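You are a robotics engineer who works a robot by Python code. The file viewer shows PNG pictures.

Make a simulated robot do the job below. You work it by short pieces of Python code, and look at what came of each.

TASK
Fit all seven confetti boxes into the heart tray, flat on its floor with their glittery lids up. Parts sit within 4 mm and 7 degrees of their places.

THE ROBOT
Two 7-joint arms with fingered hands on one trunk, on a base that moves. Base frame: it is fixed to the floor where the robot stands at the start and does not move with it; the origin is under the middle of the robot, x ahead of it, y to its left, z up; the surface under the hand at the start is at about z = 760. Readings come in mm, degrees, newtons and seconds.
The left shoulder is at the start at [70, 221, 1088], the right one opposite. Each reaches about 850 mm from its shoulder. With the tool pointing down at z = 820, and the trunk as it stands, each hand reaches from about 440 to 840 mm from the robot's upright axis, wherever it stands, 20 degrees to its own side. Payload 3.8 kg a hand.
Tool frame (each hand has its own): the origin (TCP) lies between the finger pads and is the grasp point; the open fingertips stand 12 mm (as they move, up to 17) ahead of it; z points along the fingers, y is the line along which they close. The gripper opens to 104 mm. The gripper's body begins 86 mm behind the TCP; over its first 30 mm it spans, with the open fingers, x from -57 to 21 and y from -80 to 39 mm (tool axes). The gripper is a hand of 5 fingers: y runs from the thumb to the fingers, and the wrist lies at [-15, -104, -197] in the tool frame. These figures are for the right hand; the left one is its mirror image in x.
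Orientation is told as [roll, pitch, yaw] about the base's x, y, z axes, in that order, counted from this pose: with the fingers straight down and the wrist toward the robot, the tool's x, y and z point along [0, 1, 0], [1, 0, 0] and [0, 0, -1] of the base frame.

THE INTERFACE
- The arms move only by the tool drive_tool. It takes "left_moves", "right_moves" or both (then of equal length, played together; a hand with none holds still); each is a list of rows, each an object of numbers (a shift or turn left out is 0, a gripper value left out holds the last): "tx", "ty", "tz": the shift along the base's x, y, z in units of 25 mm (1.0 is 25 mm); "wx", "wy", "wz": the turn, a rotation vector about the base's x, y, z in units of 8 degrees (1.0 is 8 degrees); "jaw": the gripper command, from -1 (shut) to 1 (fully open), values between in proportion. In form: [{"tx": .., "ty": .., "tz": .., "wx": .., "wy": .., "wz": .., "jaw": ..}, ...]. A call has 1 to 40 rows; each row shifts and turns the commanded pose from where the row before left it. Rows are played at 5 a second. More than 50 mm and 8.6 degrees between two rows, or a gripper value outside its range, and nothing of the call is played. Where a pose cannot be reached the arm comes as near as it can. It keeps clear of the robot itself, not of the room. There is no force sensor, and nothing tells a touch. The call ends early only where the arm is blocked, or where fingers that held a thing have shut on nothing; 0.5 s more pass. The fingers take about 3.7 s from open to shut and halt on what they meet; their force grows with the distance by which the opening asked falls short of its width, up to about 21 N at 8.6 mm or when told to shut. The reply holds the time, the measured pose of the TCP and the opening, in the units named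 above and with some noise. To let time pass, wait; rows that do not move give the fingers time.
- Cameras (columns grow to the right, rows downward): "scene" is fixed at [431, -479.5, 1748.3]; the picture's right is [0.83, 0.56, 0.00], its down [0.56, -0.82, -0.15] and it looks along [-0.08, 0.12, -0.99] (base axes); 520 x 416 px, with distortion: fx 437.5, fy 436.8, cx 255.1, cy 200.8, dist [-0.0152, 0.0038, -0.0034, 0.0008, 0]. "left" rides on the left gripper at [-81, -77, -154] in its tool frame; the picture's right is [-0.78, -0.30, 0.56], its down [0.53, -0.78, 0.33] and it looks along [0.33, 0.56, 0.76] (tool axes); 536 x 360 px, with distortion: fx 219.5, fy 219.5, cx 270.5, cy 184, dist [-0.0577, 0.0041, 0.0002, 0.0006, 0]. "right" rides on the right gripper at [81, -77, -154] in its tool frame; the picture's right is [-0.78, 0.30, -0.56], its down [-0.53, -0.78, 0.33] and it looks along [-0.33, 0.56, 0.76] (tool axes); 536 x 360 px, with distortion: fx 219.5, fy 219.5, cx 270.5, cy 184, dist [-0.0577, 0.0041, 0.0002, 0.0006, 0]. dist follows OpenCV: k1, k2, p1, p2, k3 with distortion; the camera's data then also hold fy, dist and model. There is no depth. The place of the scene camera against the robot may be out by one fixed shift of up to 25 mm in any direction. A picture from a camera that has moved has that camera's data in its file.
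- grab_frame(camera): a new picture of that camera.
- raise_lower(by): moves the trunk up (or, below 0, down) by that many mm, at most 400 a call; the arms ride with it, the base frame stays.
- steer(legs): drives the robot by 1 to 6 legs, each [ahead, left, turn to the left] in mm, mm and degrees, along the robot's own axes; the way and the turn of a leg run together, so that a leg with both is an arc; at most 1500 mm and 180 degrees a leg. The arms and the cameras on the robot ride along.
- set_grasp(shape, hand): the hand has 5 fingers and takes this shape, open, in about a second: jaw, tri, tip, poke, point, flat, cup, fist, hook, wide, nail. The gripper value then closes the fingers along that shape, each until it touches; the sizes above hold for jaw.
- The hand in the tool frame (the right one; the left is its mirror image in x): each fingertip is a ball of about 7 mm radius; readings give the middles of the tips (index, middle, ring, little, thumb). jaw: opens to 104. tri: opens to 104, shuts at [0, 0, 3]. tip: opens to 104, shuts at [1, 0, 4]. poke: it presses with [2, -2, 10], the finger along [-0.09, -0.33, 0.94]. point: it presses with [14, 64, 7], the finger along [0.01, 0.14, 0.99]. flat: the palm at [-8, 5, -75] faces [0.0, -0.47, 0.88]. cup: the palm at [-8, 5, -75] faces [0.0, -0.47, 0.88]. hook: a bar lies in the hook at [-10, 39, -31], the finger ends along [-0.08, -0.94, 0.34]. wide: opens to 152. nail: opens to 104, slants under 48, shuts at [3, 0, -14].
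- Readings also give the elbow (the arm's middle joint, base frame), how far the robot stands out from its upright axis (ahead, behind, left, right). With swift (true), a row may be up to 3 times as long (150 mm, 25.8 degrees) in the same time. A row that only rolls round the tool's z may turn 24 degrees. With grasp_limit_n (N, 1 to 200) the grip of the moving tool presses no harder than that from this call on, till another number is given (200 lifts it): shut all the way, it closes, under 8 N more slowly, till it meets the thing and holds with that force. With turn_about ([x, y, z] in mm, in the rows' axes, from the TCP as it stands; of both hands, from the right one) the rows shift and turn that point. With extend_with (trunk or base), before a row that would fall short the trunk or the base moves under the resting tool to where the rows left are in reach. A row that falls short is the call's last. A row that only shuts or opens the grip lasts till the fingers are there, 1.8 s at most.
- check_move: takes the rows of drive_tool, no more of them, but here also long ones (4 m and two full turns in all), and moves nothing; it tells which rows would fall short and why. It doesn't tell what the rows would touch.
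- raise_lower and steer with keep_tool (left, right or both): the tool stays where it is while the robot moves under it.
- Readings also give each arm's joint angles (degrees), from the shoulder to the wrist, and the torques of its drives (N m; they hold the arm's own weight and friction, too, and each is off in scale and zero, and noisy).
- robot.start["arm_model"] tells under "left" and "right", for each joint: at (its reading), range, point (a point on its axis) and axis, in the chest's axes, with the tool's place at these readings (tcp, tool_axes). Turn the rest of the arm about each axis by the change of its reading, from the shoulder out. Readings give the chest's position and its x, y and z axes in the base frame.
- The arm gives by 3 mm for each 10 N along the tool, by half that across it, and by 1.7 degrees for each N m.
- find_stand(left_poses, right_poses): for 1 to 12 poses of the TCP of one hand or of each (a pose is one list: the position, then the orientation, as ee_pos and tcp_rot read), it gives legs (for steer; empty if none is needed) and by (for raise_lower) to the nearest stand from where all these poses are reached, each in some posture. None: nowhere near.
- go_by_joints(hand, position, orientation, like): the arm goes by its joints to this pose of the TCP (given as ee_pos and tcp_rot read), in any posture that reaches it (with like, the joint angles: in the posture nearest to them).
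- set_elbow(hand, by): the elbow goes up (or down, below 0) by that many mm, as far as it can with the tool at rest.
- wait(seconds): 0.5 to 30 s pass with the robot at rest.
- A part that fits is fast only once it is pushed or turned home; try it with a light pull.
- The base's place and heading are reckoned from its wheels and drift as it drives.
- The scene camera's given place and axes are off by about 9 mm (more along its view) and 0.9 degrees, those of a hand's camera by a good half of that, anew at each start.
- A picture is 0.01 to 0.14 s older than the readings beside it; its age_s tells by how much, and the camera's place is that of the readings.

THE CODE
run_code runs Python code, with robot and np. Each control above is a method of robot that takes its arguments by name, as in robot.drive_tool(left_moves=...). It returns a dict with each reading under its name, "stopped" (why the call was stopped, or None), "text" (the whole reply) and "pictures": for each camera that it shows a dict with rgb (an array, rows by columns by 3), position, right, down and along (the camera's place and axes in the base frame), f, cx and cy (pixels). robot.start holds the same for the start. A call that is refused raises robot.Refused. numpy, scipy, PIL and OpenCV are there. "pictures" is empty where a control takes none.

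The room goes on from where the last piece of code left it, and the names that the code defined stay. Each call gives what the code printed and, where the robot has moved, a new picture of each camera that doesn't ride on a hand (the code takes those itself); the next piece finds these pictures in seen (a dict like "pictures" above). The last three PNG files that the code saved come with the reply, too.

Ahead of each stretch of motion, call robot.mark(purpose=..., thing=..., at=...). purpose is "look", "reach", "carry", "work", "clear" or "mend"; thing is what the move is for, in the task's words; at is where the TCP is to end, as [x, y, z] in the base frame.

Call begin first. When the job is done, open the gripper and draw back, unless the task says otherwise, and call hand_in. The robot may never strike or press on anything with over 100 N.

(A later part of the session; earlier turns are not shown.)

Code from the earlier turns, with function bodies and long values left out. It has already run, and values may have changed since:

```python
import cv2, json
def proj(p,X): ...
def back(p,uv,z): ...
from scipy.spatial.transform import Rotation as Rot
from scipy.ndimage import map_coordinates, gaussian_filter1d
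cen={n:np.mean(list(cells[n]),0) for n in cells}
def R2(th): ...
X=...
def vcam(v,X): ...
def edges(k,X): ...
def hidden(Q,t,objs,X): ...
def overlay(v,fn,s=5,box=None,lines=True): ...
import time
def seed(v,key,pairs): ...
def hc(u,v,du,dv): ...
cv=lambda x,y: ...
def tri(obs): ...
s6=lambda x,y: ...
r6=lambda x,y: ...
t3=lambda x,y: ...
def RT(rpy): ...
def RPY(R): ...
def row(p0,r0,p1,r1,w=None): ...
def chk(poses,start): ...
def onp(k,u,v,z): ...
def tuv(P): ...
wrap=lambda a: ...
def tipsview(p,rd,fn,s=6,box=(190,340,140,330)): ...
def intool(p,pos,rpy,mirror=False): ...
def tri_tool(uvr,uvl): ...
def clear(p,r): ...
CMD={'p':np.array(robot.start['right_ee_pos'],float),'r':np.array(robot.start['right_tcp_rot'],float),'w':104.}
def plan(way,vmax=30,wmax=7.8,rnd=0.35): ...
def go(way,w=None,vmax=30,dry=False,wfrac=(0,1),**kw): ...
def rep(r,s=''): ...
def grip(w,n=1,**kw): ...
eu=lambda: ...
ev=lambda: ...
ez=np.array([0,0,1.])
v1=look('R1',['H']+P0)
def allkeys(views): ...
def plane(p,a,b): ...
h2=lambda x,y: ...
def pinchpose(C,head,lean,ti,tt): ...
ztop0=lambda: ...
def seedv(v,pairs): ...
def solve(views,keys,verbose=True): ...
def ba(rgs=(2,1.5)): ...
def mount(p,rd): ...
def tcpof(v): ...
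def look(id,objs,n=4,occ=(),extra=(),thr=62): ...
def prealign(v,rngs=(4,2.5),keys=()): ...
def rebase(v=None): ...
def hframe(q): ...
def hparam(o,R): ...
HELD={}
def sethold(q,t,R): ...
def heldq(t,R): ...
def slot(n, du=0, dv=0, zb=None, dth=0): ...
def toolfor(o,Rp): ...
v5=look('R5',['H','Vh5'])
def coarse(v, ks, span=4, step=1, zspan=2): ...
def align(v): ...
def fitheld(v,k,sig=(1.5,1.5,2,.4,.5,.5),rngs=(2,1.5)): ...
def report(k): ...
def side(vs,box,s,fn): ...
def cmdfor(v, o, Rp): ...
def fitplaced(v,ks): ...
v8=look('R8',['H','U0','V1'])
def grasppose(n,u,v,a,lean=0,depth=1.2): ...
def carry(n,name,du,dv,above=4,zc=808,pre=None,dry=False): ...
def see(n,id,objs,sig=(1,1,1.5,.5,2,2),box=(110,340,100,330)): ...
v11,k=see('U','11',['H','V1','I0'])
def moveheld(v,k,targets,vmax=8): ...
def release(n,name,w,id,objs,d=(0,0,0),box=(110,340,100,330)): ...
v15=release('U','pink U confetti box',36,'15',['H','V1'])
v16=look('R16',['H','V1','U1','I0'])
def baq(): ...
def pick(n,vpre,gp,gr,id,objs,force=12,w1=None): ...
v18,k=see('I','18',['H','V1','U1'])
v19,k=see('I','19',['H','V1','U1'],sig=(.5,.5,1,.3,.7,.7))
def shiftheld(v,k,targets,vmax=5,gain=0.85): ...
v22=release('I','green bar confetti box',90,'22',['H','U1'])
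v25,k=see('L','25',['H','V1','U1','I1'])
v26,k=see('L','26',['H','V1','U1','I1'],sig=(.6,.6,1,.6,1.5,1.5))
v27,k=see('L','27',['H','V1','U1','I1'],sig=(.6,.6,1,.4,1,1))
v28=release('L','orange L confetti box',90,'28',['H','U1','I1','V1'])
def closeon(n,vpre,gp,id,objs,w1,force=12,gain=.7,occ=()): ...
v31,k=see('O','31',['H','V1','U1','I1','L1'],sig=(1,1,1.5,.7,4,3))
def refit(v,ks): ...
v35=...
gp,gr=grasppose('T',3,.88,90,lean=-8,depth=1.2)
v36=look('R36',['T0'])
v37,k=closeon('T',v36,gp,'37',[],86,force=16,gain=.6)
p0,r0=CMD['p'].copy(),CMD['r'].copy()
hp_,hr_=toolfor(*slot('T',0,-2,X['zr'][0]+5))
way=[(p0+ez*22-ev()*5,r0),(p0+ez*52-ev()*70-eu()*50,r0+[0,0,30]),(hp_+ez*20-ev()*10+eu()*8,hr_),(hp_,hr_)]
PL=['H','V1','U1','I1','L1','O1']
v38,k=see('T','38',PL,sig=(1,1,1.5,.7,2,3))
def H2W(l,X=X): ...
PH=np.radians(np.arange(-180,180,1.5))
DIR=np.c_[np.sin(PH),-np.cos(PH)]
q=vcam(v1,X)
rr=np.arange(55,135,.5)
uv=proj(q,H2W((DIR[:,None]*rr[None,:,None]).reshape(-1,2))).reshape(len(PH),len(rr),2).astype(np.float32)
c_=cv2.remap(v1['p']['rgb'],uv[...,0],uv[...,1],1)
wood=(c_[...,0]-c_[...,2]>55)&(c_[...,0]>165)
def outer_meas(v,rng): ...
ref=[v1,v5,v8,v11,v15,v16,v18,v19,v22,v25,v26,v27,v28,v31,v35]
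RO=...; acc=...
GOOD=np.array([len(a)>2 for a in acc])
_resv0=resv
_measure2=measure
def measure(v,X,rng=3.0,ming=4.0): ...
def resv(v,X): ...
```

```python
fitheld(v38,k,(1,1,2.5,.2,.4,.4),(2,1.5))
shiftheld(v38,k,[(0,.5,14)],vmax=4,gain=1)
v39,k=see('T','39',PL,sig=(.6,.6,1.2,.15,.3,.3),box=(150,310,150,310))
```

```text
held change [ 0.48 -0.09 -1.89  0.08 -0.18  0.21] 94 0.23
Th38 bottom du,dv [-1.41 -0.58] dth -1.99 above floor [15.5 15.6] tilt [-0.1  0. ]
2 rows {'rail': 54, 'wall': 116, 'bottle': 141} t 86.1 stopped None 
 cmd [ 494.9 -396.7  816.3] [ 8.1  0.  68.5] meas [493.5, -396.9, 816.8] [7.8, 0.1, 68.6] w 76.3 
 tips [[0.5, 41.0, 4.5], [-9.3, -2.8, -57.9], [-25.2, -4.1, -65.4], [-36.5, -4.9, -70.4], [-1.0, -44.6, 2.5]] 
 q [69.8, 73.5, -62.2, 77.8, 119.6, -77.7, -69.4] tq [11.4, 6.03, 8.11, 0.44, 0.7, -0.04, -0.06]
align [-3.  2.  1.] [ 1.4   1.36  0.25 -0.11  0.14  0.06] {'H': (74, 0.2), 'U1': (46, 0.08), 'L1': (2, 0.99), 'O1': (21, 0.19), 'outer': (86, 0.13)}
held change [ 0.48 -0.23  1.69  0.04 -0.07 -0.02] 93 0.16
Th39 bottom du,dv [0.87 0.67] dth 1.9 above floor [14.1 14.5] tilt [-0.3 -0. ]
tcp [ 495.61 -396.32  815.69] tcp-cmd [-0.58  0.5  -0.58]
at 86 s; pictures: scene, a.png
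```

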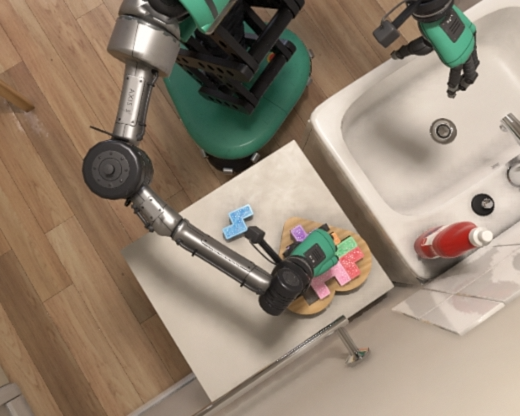

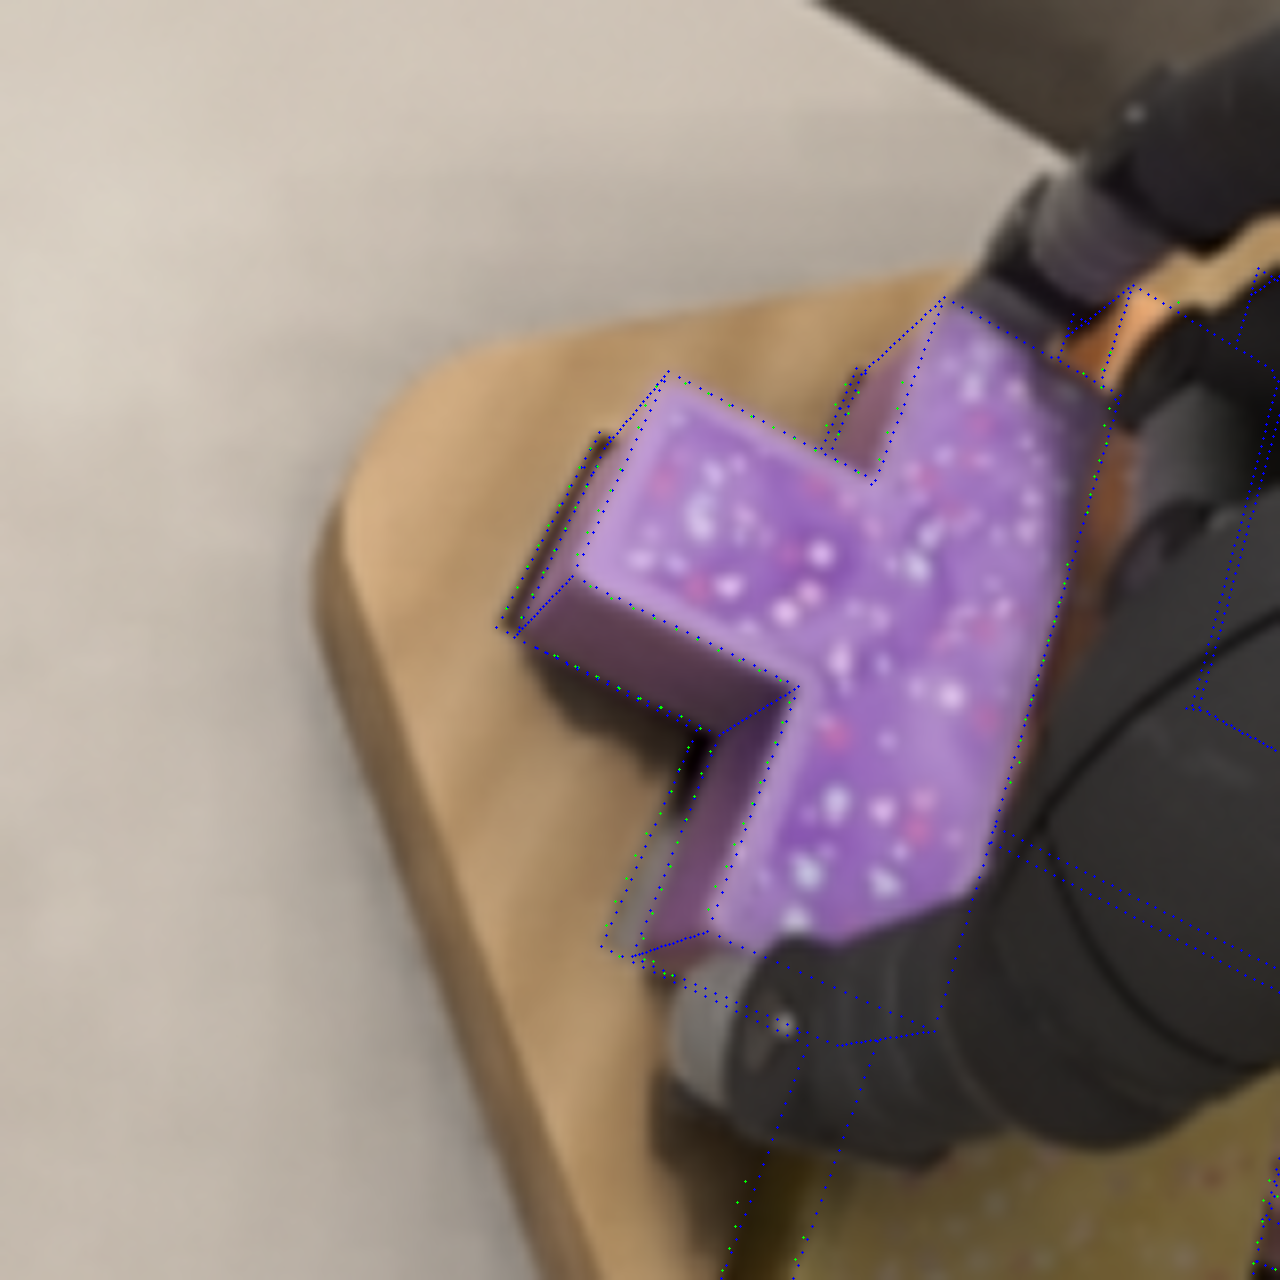

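```python
sethold(X[k],*tcpof(v39))
for i in range(4):
    vv=look('Rt',PL+['Tht'],n=1);X['v_Rt']=X['v_R39'].copy();vv['p'].update({a:v39['p'][a] for a in('position','right','down','along')});fitheld(vv,'Tht',(.6,.6,1.5,.15,.3,.3));time.sleep(.15)
```

```text
held change [ 0.01  0.02  0.07  0.03 -0.03  0.01] 93 0.16
Tht bottom du,dv [0.86 0.68] dth 1.98 above floor [14.1 14.6] tilt [-0.3 -0. ]
held change [-0.    0.02  0.09  0.03 -0.04  0.01] 92 0.16
Tht bottom du,dv [0.87 0.67] dth 1.99 above floor [14.1 14.6] tilt [-0.4 -0. ]
held change [ 0.01  0.02  0.11  0.03 -0.03  0.  ] 93 0.16
Tht bottom du,dv [0.86 0.67] dth 2.01 above floor [14.1 14.6] tilt [-0.3 -0. ]
held change [ 0.01  0.02  0.1   0.03 -0.03  0.01] 93 0.17
Tht bottom du,dv [0.86 0.67] dth 2.0 above floor [14.1 14.6] tilt [-0.4 -0. ]
at 86 s; pictures: none, as the robot has not moved
```

```python
def slowheld(v,k,du,dv,h,n,gain=1.):
    o,R=hframe(X[k]);b=o-R[:,2]*X['hp'][0];t,Rt=tcpof(v);sethold(X[k],t,Rt)
    dth=-wrap(X[k][2]-X['H'][2])*gain;Rz=Rot.from_euler('z',dth,degrees=True).as_matrix();b=t+Rz@(b-t)
    P=v['cmd'][0]+(onp('H',*cen[k[0]],X['zf'][0]+h)+eu()*du+ev()*dv-b)
    return go([(P,v['cmd'][1]+[0,0,dth])],vmax=np.linalg.norm(P-CMD['p'])/(n-1.61))
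slowheld(v39,k,0.1,.6,13.3,4,.9)
v40,k=see('T','40',PL,sig=(.6,.6,1.5,.15,.3,.3),box=(150,310,150,310))
```

```text
4 rows {'rail': 54, 'wall': 116, 'bottle': 141} t 87.1 stopped None 
 cmd [ 495.2 -396.   815.3] [ 8.1  0.  66.8] meas [495.8, -395.4, 815.4] [8.0, 0.0, 66.6] w 76.3 
 tips [[0.5, 41.0, 4.5], [-9.3, -2.8, -57.9], [-25.2, -4.1, -65.4], [-36.5, -4.9, -70.4], [0.2, -44.3, 3.2]] 
 q [69.3, 74.2, -62.1, 78.9, 119.7, -76.1, -67.7] tq [10.35, 6.73, 8.16, 0.83, 0.79, 0.08, -0.02]
align [-2. -1.  2.] [0.95 0.5  1.36 0.17 0.01 0.09] {'H': (95, 0.19), 'U1': (43, 0.09), 'L1': (1, 0.06), 'O1': (22, 0.19), 'outer': (88, 0.15)}
held change [ 0.08  0.12  0.35  0.03 -0.04 -0.  ] 90 0.14
Th40 bottom du,dv [-0.42  0.54] dth 0.41 above floor [13.3 13.6] tilt [-0.2  0. ]
tcp [ 495.94 -395.36  814.77] tcp-cmd [-0.92  0.45 -0.5 ]
at 87 s; pictures: scene, a.png
```

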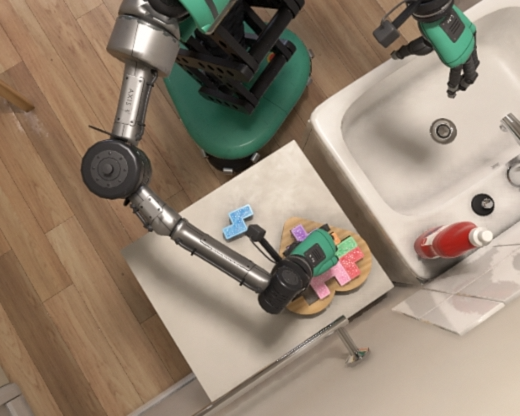

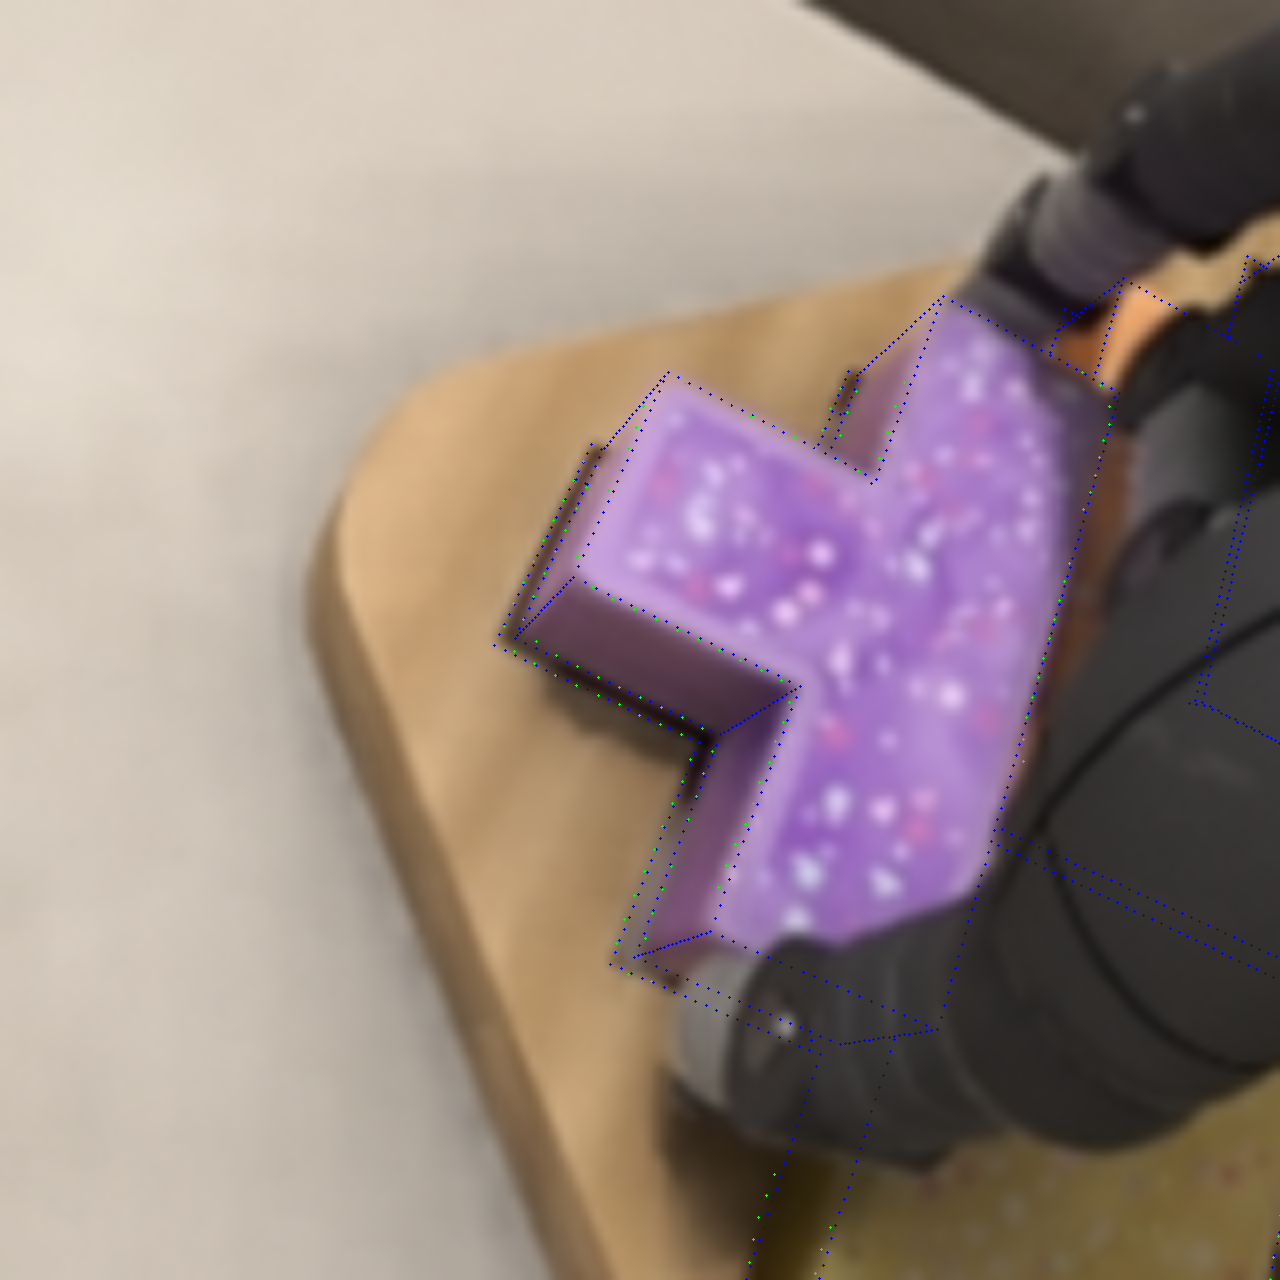

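```python
slowheld(v40,k,-0.2,.5,8.5,3,.5)
v41,k=see('T','41',PL,sig=(.6,.6,1.5,.8,2,2),box=(150,310,150,310))
```

```text
3 rows {'rail': 56, 'wall': 119, 'bottle': 141} t 87.8 stopped None 
 cmd [ 495.  -396.2  810.4] [ 8.1  0.  66.6] meas [494.2, -395.4, 810.6] [7.9, 0.0, 66.6] w 76.6 
 tips [[0.5, 41.0, 4.5], [-9.3, -2.8, -57.9], [-25.2, -4.1, -65.4], [-36.5, -4.9, -70.4], [0.2, -44.3, 3.2]] 
 q [68.7, 74.3, -62.2, 78.9, 119.8, -75.5, -68.0] tq [10.37, 7.17, 7.97, 0.96, 0.75, 0.15, 0.01]
align [-1.  0.  0.] [ 1.05  0.32  1.44 -0.11  0.09  0.02] {'H': (76, 0.17), 'U1': (38, 0.08), 'L1': (21, 0.26), 'O1': (21, 0.13), 'outer': (86, 0.14)}
held change [-0.52 -0.12 -0.34  0.75 -0.51  0.86] 84 0.18
Th41 bottom du,dv [ 0.38 -0.96] dth -0.08 above floor [ 8.9 10.5] tilt [-0.9  0.8]
tcp [ 495.1  -395.12  810.35] tcp-cmd [-1.04 -0.37 -0.  ]
at 88 s; pictures: scene, a.png
```

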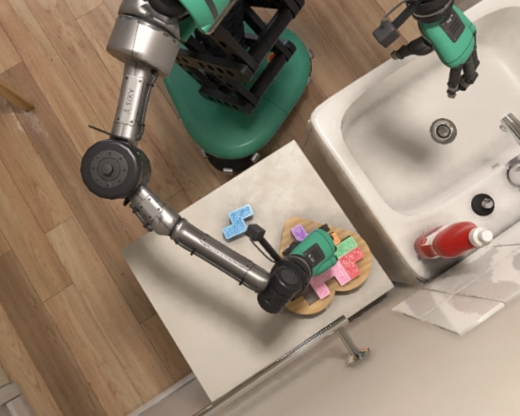

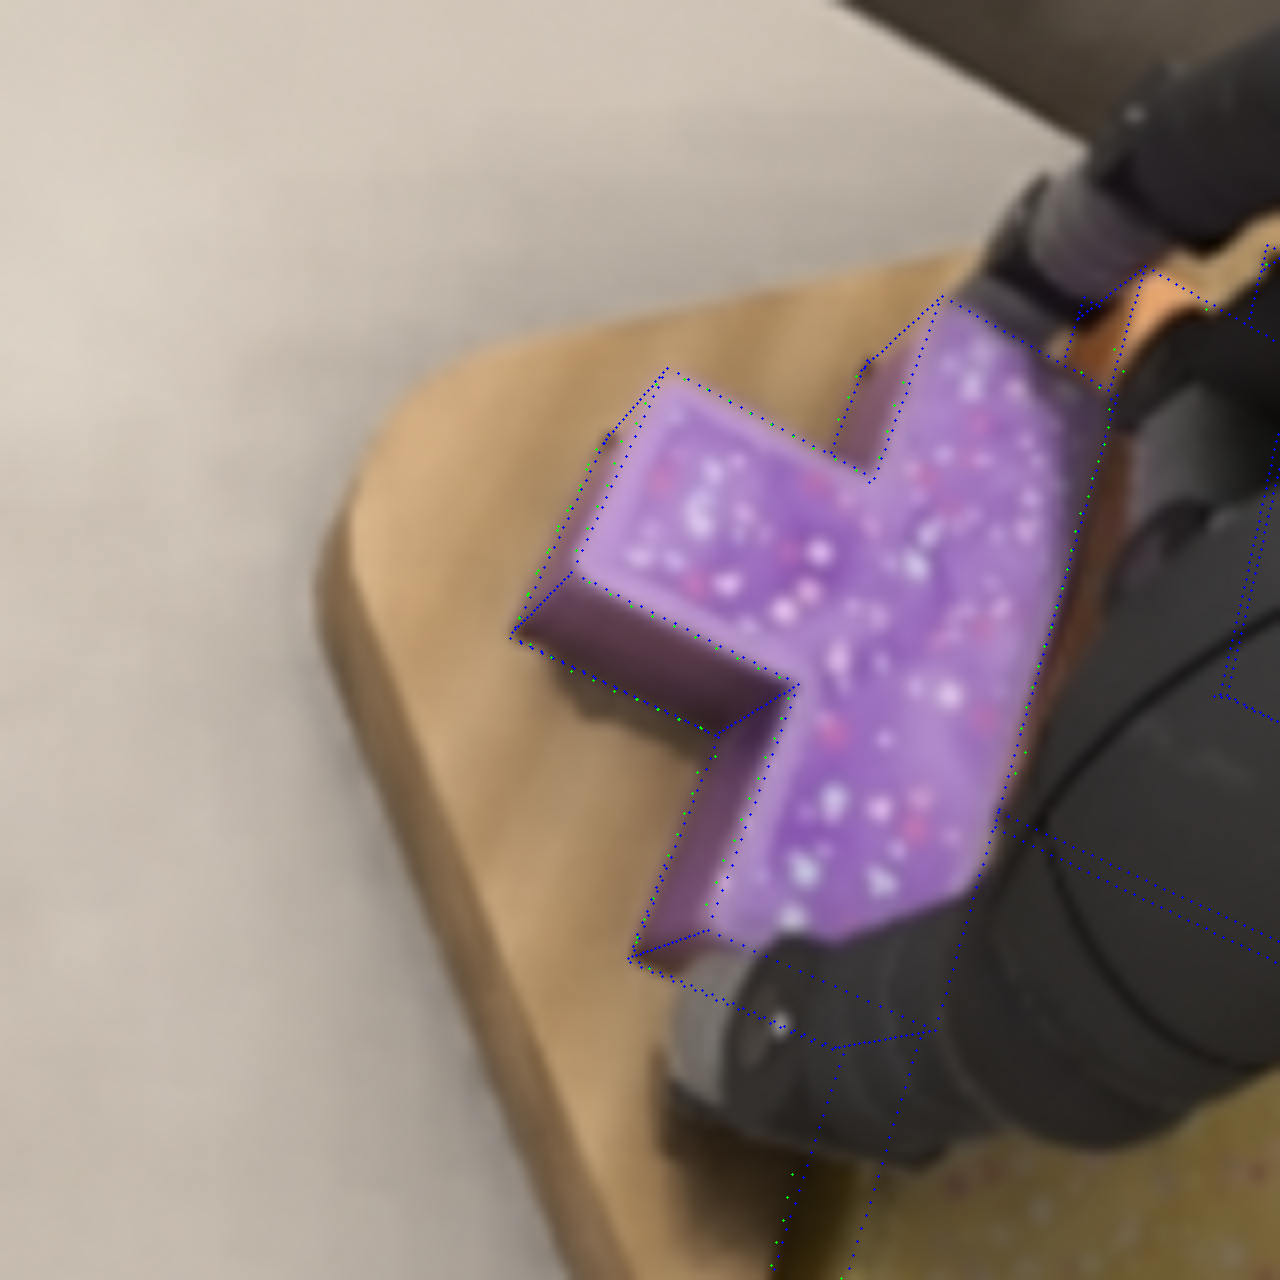

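```python
fitheld(v41,k,(.6,.6,1.5,.15,.3,.3))
slowheld(v41,k,-0.1,-.4,1.8,3,0)
v42,k=see('T','42',PL,sig=(.6,.6,1.5,.3,.6,.6),box=(150,310,150,310))
```

```text
held change [-0.18  0.08 -0.19  0.03 -0.1   0.06] 76 0.21
Th41 bottom du,dv [-0.24 -0.47] dth 0.07 above floor [8.7 9.4] tilt [-0.5 -0. ]
3 rows {'rail': 53, 'wall': 120, 'bottle': 141} t 88.7 stopped None 
 cmd [ 495.1 -396.4  803.1] [ 8.1  0.  66.6] meas [494.8, -396.4, 800.3] [8.0, 0.0, 66.6] w 76.6 
 tips [[-0.4, 41.2, 4.1], [-9.3, -2.8, -57.9], [-25.2, -4.1, -65.4], [-36.5, -4.9, -70.4], [0.2, -45.4, 4.2]] 
 q [67.9, 73.9, -62.4, 78.3, 119.9, -74.9, -68.9] tq [10.29, 7.8, 7.78, 0.74, 0.63, -0.04, -0.02]
align [ 0. -1. -2.] [ 0.79 -0.63 -0.05  0.07  0.15  0.05] {'H': (95, 0.21), 'U1': (32, 0.06), 'L1': (10, 0.08), 'O1': (27, 0.15), 'outer': (82, 0.13)}
held change [ 0.11  0.19 -0.36  0.1   0.09 -0.3 ] 57 0.14
Th42 bottom du,dv [-0.05 -0.09] dth -0.28 above floor [0.5 0.9] tilt [-0.2 -0.3]
tcp [ 495.15 -395.75  801.94] tcp-cmd [-0.62 -0.16 -1.2 ]
at 89 s; pictures: scene, a.png
```

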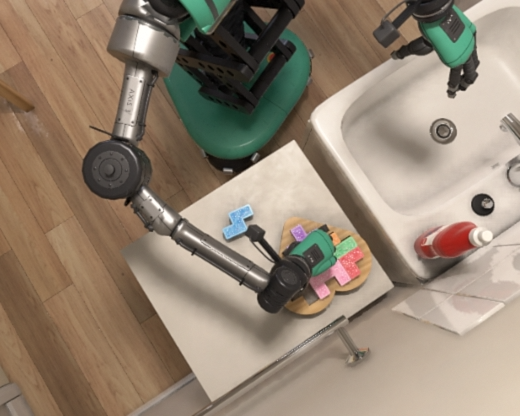

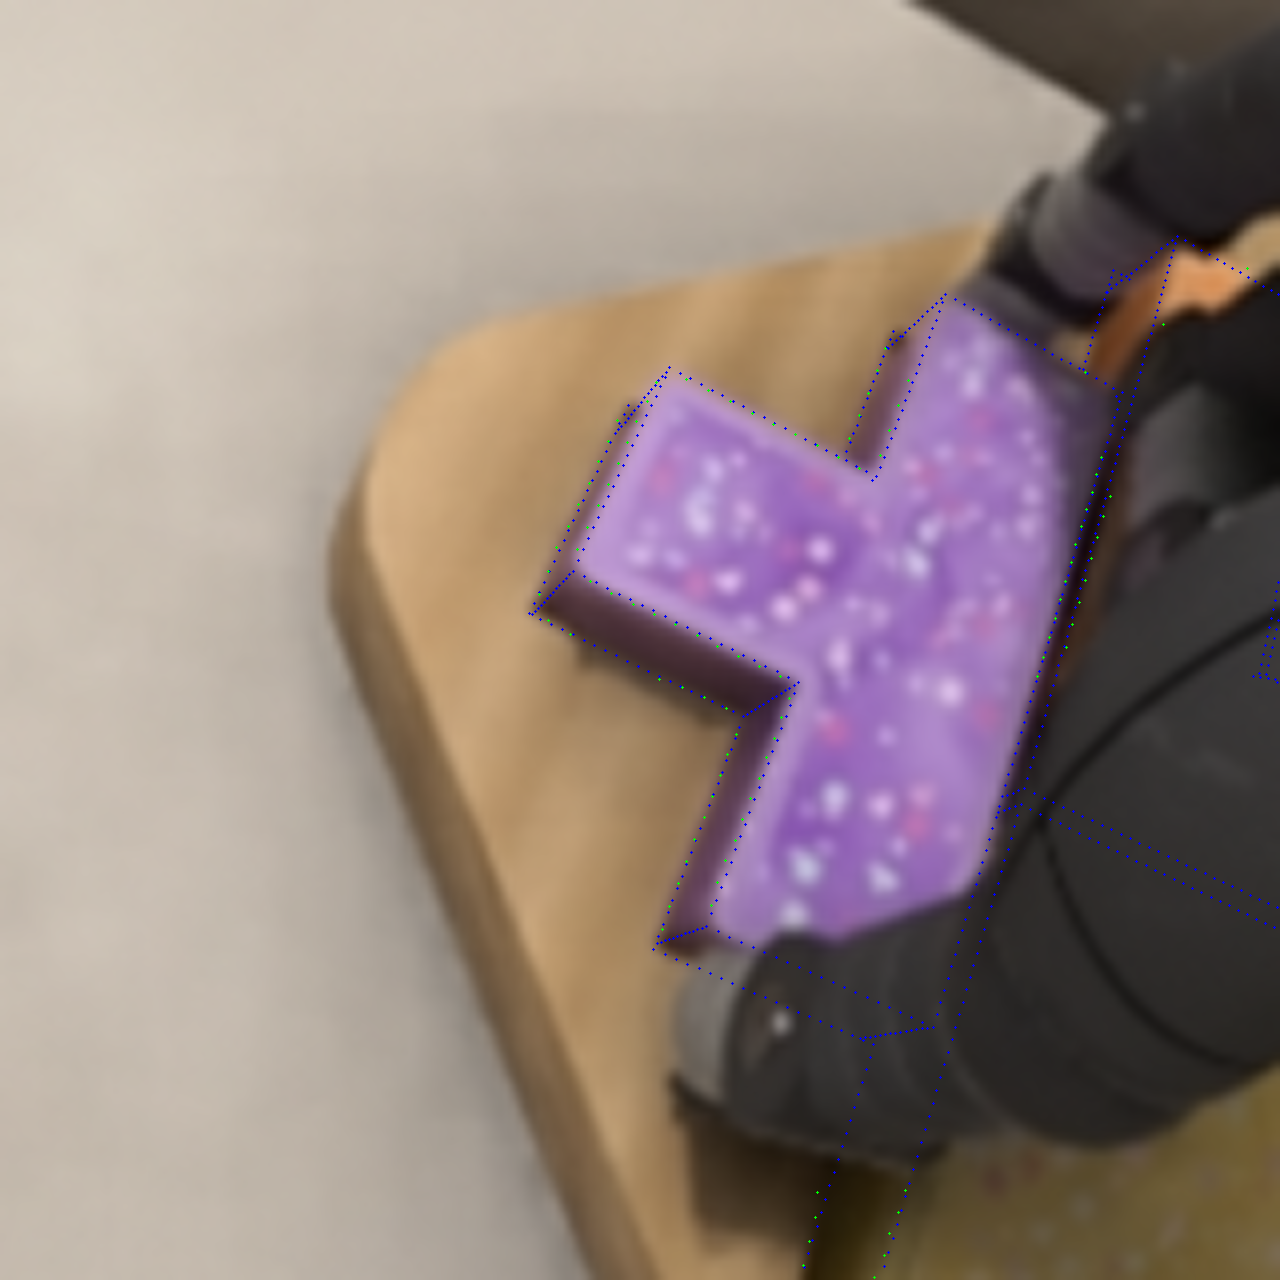

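```python
v43=release('T','purple T confetti box',90,'43',PL,d=ez*0.8,box=(150,310,150,310));overlay(v43,'b.png',6,(150,330,150,330))
PL=PL+['T1']
gp,gr=grasppose('S',5.5+12/25.9,3.5,0,depth=1.5);print(gp,gr)
p0,r0=CMD['p'].copy(),CMD['r'].copy()
way=[(p0+ez*34,r0),(np.r_[gp[:2],830],gr),(gp,gr)]
Q=go(way,dry=True,vmax=22);print(np.round(np.array([tuv(q[:3]) for q in Q])))
```

```text
1 rows {'rail': 53, 'wall': 120, 'bottle': 141} t 90.3 stopped None 
 cmd [ 495.1 -396.4  803.9] [ 8.1  0.  66.6] meas [495.2, -396.5, 803.1] [7.9, 0.0, 66.6] w 91.7 
 tips [[0.0, 51.7, 4.5], [-9.1, -4.2, -47.0], [-25.4, -7.1, -56.9], [-35.8, -9.3, -63.1], [0.2, -52.6, 3.5]] 
 q [68.0, 73.9, -62.3, 78.3, 119.8, -74.9, -68.8] tq [10.51, 6.52, 7.95, 0.69, 0.75, 0.05, -0.03]
align [-1. -1.  0.] [ 0.69 -0.43  0.36  0.06  0.1   0.06] {'H': (96, 0.2), 'U1': (33, 0.07), 'I1': (1, 0.07), 'L1': (9, 0.17), 'O1': (26, 0.18), 'outer': (78, 0.12)}
65 0.11 T1 du,dv [ 0.45 -0.5 ] dth 0.31
[ 355.77349381 -457.68407895  781.41462553] [ 0.         0.        59.0036446]
12 rows {'rail': 54, 'wall': 120, 'bottle': 141} every row is in reach
[[  -0.  -55.  804.]
 [  -0.  -55.  813.]
 [  -0.  -55.  830.]
 [  13.  -67.  837.]
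 [  29.  -82.  836.]
 [  44.  -97.  835.]
 [  60. -111.  834.]
 [  76. -126.  832.]
 [  92. -141.  831.]
 [ 107. -155.  827.]
 [ 111. -159.  807.]
 [ 111. -159.  790.]
 [ 111. -159.  781.]]
at 90 s; pictures: scene, a.png, b.png
```

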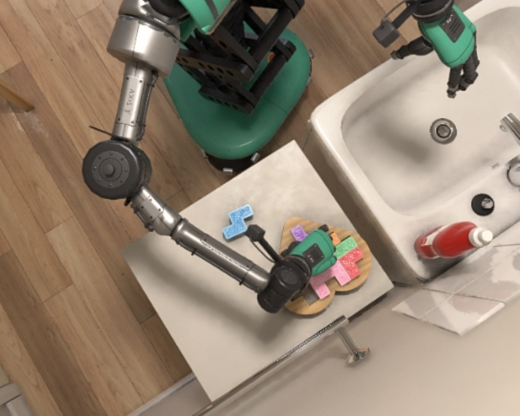

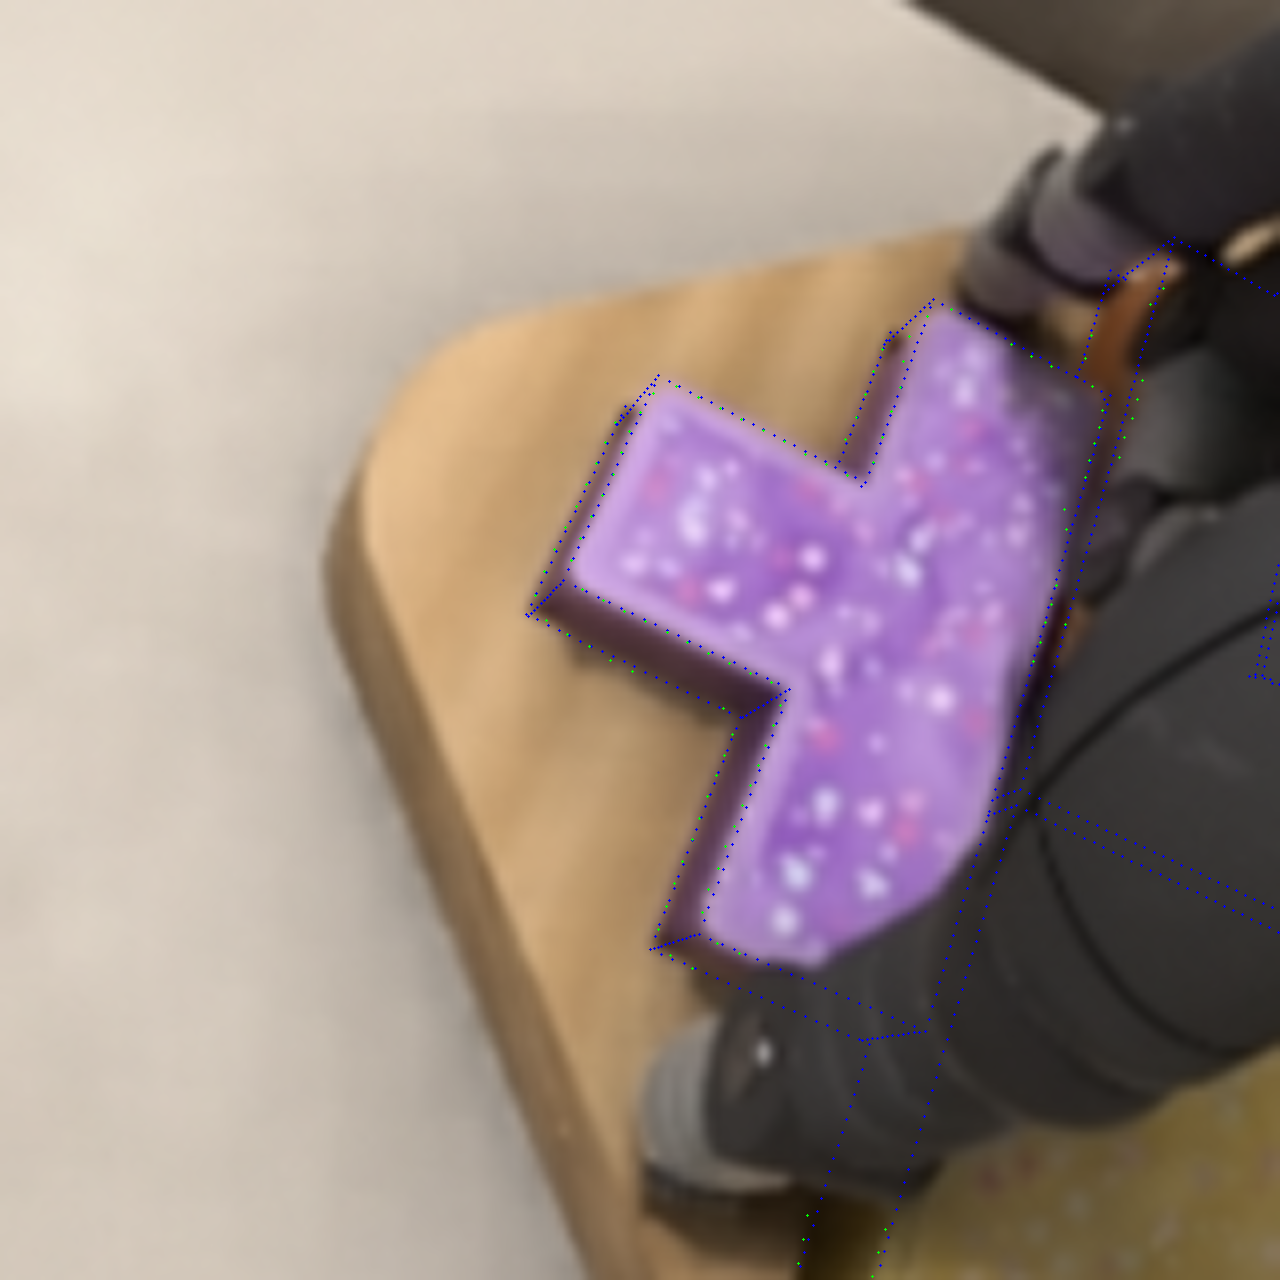

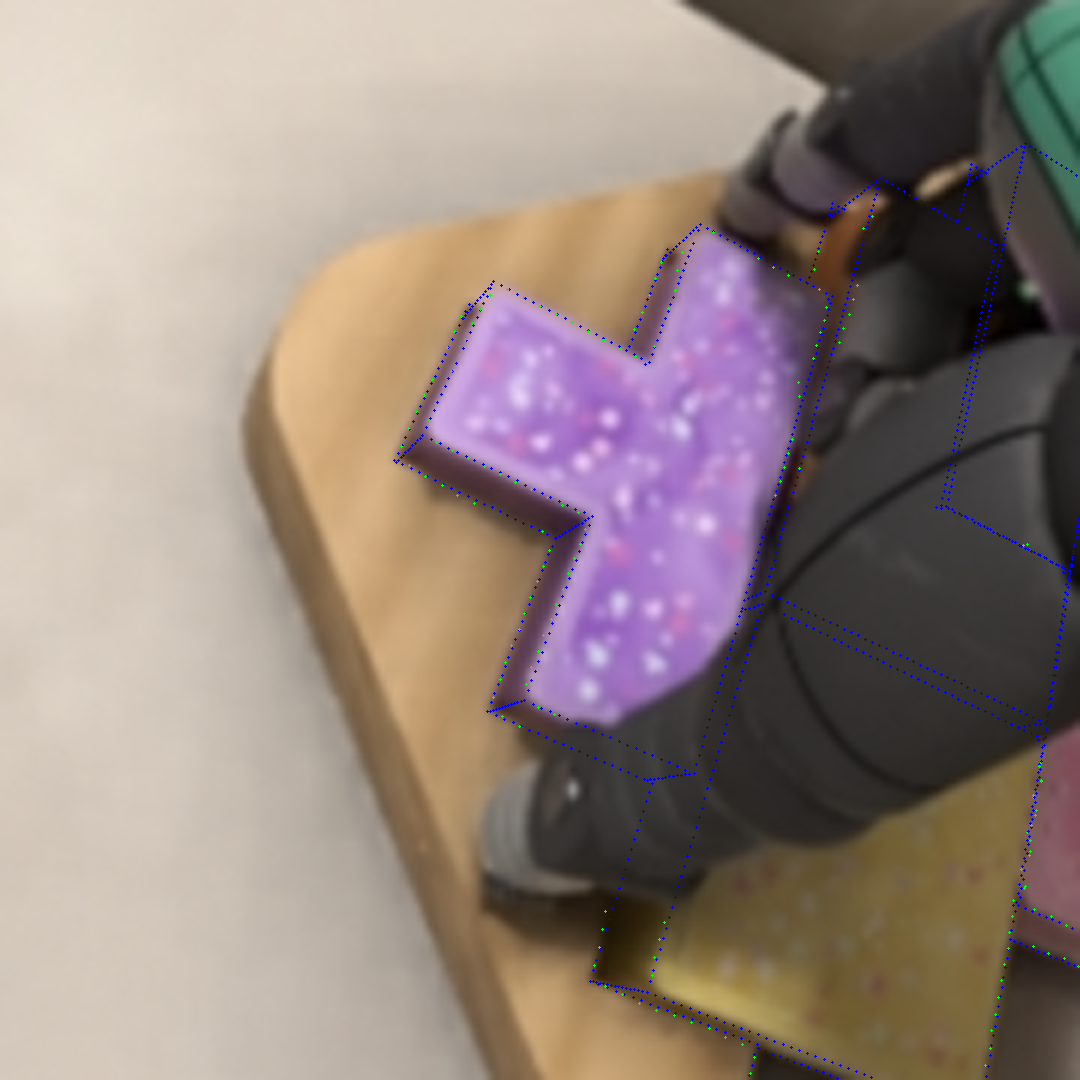

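```python
us=R2(X['S0'][2])[:,0]
way=[(p0+ez*34,r0),(np.r_[gp[:2],830]+us*5,gr),(gp+us*.5,gr)]
robot.mark(purpose='reach',thing='blue S confetti box',at=[float(x) for x in gp])
go(way,vmax=22,w=70,wfrac=(.25,.5))
v44=look('R44',['S0','H','T1'],occ=['O1','L1']);align(v44);t,R=tcpof(v44);print(t-gp,(t-gp)@us,RPY(R)-gr)
overlay(v44,'a.png',4,[0,380,40,360])
```

```text
12 rows {'rail': 54, 'wall': 120, 'bottle': 141} t 93.1 stopped None 
 cmd [ 356.2 -457.9  781.4] [ 0.  0. 59.] meas [355.4, -457.1, 778.8] [0.0, 0.0, 59.1] w 74.5 
 tips [[-0.2, 42.6, 4.5], [-9.1, -4.2, -47.0], [-24.7, -7.4, -55.2], [-36.3, -8.1, -62.1], [-0.6, -42.3, 3.3]] 
 q [65.4, 107.6, -80.7, 104.4, 137.1, -51.8, -86.4] tq [3.45, 7.46, 7.17, -1.0, 0.58, -0.01, -0.06]
align [ 0. -1.  0.] [ 0.43 -1.    0.05 -0.04 -0.2   0.23] {'S0': (103, 0.11), 'H': (11, 0.6), 'T1': (10, 0.15), 'outer': (88, 0.26)}
[-0.47324916 -0.10365046 -1.13597341] -0.3522909229841433 [ 0.2032799  -0.02518683 -0.06050006]
at 93 s; pictures: scene, a.png
```

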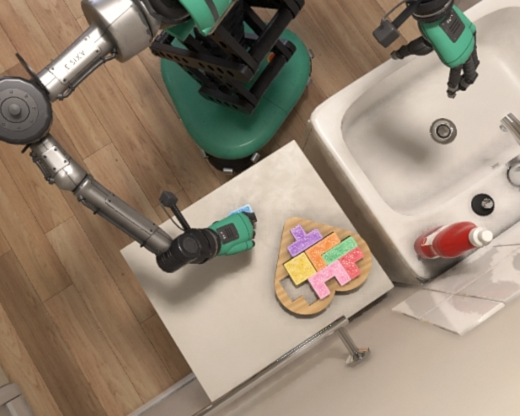

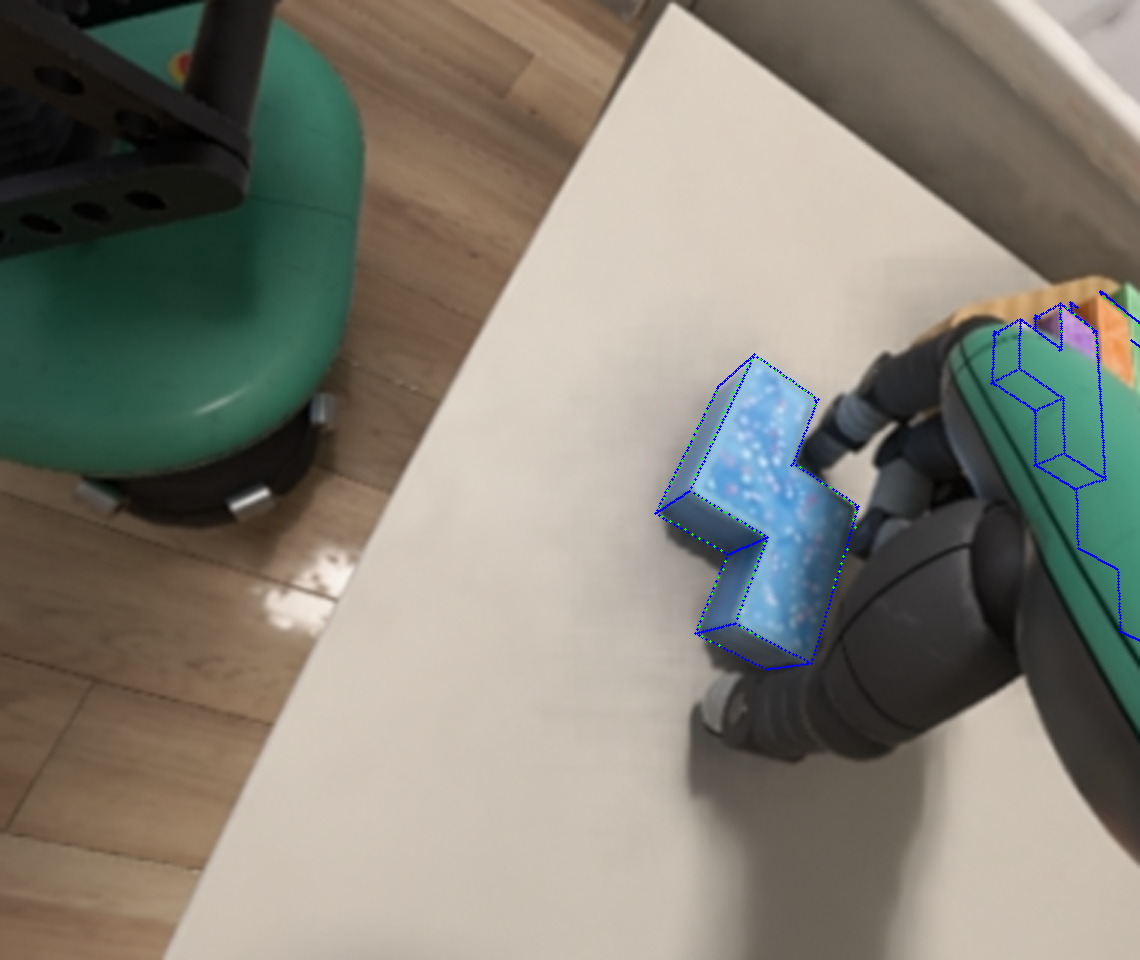

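```python
grip(0,grasp_limit_n=17)
k='Sh45';X[k]=np.r_[X['S0'],ztop0(),0,0]
v45=look('R45',['H','T1',k],occ=['O1','L1']);align(v45);sethold(X[k],*tcpof(v45));print(tcpof(v45)[0]-gp)
fitheld(v45,k,(2,2,3,.5,.7,.7),(3,2,1.5));sethold(X[k],*tcpof(v45));overlay(v45,'a.png',8,[170,330,140,310]);print(HELD['o'])
```

```text
grip t 95.5 stopped None 
 cmd [ 356.2 -457.9  781.4] [ 0.  0. 59.] meas [355.6, -457.2, 778.8] [0.0, 0.0, 59.1] w 42.8 
 tips [[1.4, 28.1, 4.2], [-8.9, -4.2, -52.6], [-25.0, -6.8, -60.0], [-36.3, -7.7, -67.7], [0.7, -32.8, 2.5]] 
 q [65.4, 107.6, -80.6, 104.4, 137.1, -51.8, -86.4] tq [4.0, 7.92, 7.29, -0.74, 0.65, -0.03, -0.02]
align [ 3.  0. -2.] [-0.35 -0.82  0.23 -0.02 -0.03  0.15] {'H': (12, 0.86), 'T1': (9, 0.03), 'outer': (88, 0.32)}
[-0.44761492 -0.29903372 -1.45678938]
held change [-1.39 -1.03  0.37 -0.16 -0.19 -0.26] 100 0.1
Sh45 bottom du,dv [  33.91 -195.68] dth 82.58 above floor [-18.4 -18.1] tilt [-0.2 -0.3]
[12.44313804 11.08458994 -2.77358054]
at 95 s; pictures: scene, a.png
```

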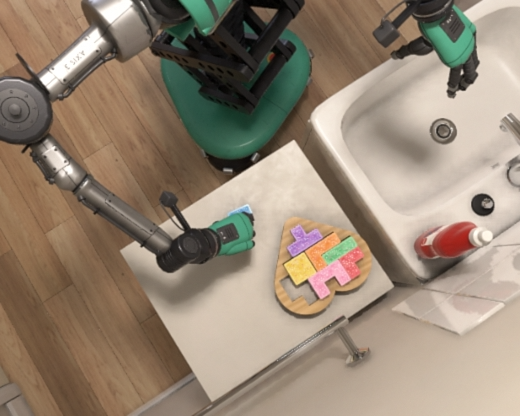

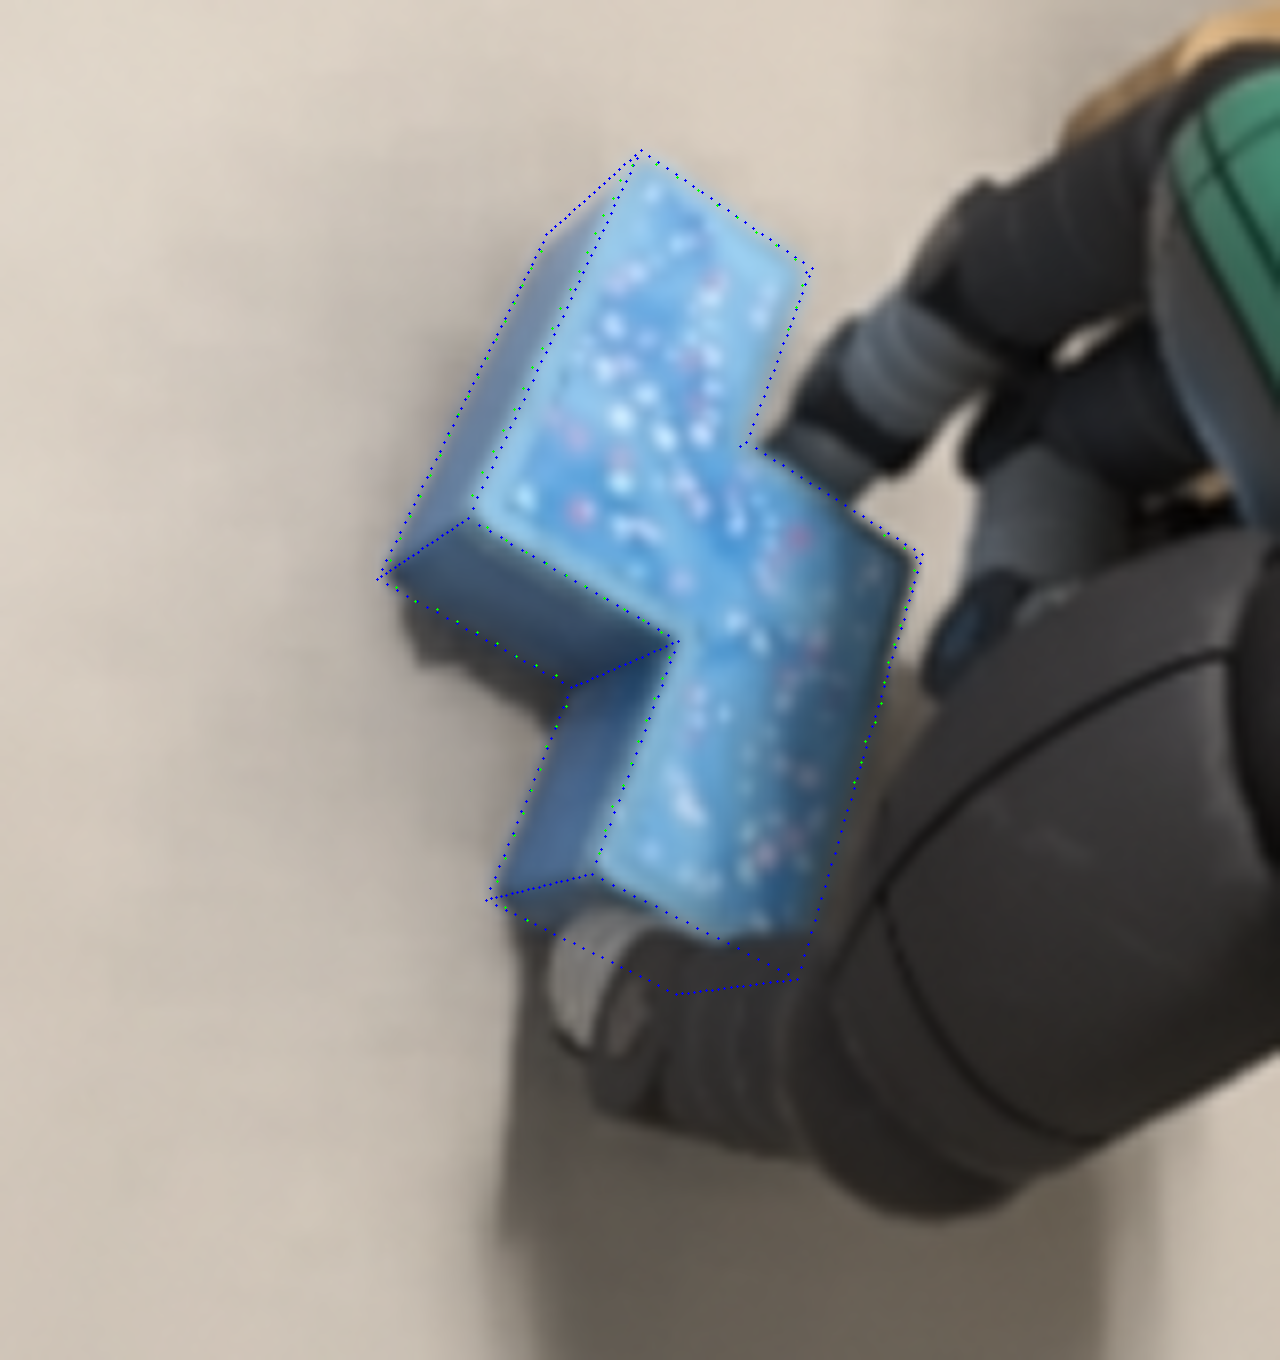

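```python
p0,r0=CMD['p'].copy(),CMD['r'].copy()
hp_,hr_=toolfor(*slot('S',5,5.5,X['zr'][0]+6))
way=[(p0+ez*56,r0),(hp_+ez*24+ev()*2+eu()*12,hr_),(hp_,hr_)]
Q=go(way,dry=True)
robot.mark(purpose='carry',thing='blue S confetti box',at=[float(x) for x in toolfor(*slot('S'))[0]])
go(way)
v46,k=see('S','46',PL,sig=(1,1,2,.5,3,2));refit(v46,['V1','U1','I1','L1','O1','T1',k])
```

```text
15 rows {'rail': 32, 'wall': 67, 'bottle': 190} every row is in reach
15 rows {'rail': 32, 'wall': 67, 'bottle': 190} t 98.9 stopped None 
 cmd [ 531.7 -501.8  815.5] [  0.3  -0.1 -23.6] meas [531.0, -501.0, 815.0] [0.2, 0.1, -23.4] w 42.6 
 tips [[1.4, 28.1, 4.2], [-9.8, -3.3, -58.9], [-24.3, -5.1, -65.1], [-37.4, -5.6, -70.0], [1.7, -31.9, 3.1]] 
 q [46.0, 87.2, -44.4, 99.8, 59.7, -51.5, 46.7] tq [9.17, 10.91, 8.84, 0.1, -0.47, 0.4, 0.02]
align [0. 0. 0.] [-0.29 -0.24 -0.94 -0.07  0.12 -0.07] {'H': (46, 0.4), 'V1': (95, 0.11), 'U1': (107, 0.1), 'I1': (128, 0.12), 'L1': (192, 0.33), 'O1': (94, 0.22), 'T1': (165, 0.42), 'outer': (146, 0.25)}
held change [-0.34  0.52 -0.41  0.27 -0.76  0.13] 100 0.15
Sh46 bottom du,dv [4.31 4.35] dth -0.27 above floor [16.  16.9] tilt [-0.9  0.4]
tcp [ 531.39 -500.88  814.45] tcp-cmd [-0.74 -0.61 -1.05]
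V1 du,dv [-0.4   0.82] dth 0.14
U1 du,dv [-0.74  1.1 ] dth 0.21
I1 du,dv [-0.41  1.73] dth 0.01
L1 du,dv [-0.96  1.2 ] dth 0.16
O1 du,dv [0.44 1.54] dth -0.61
T1 du,dv [ 0.9  -0.57] dth 0.06
Sh46 bottom du,dv [4.2  4.35] dth -0.28 above floor [15.9 16.9] tilt [-0.7  0.5]
at 99 s; pictures: scene, a.png
```

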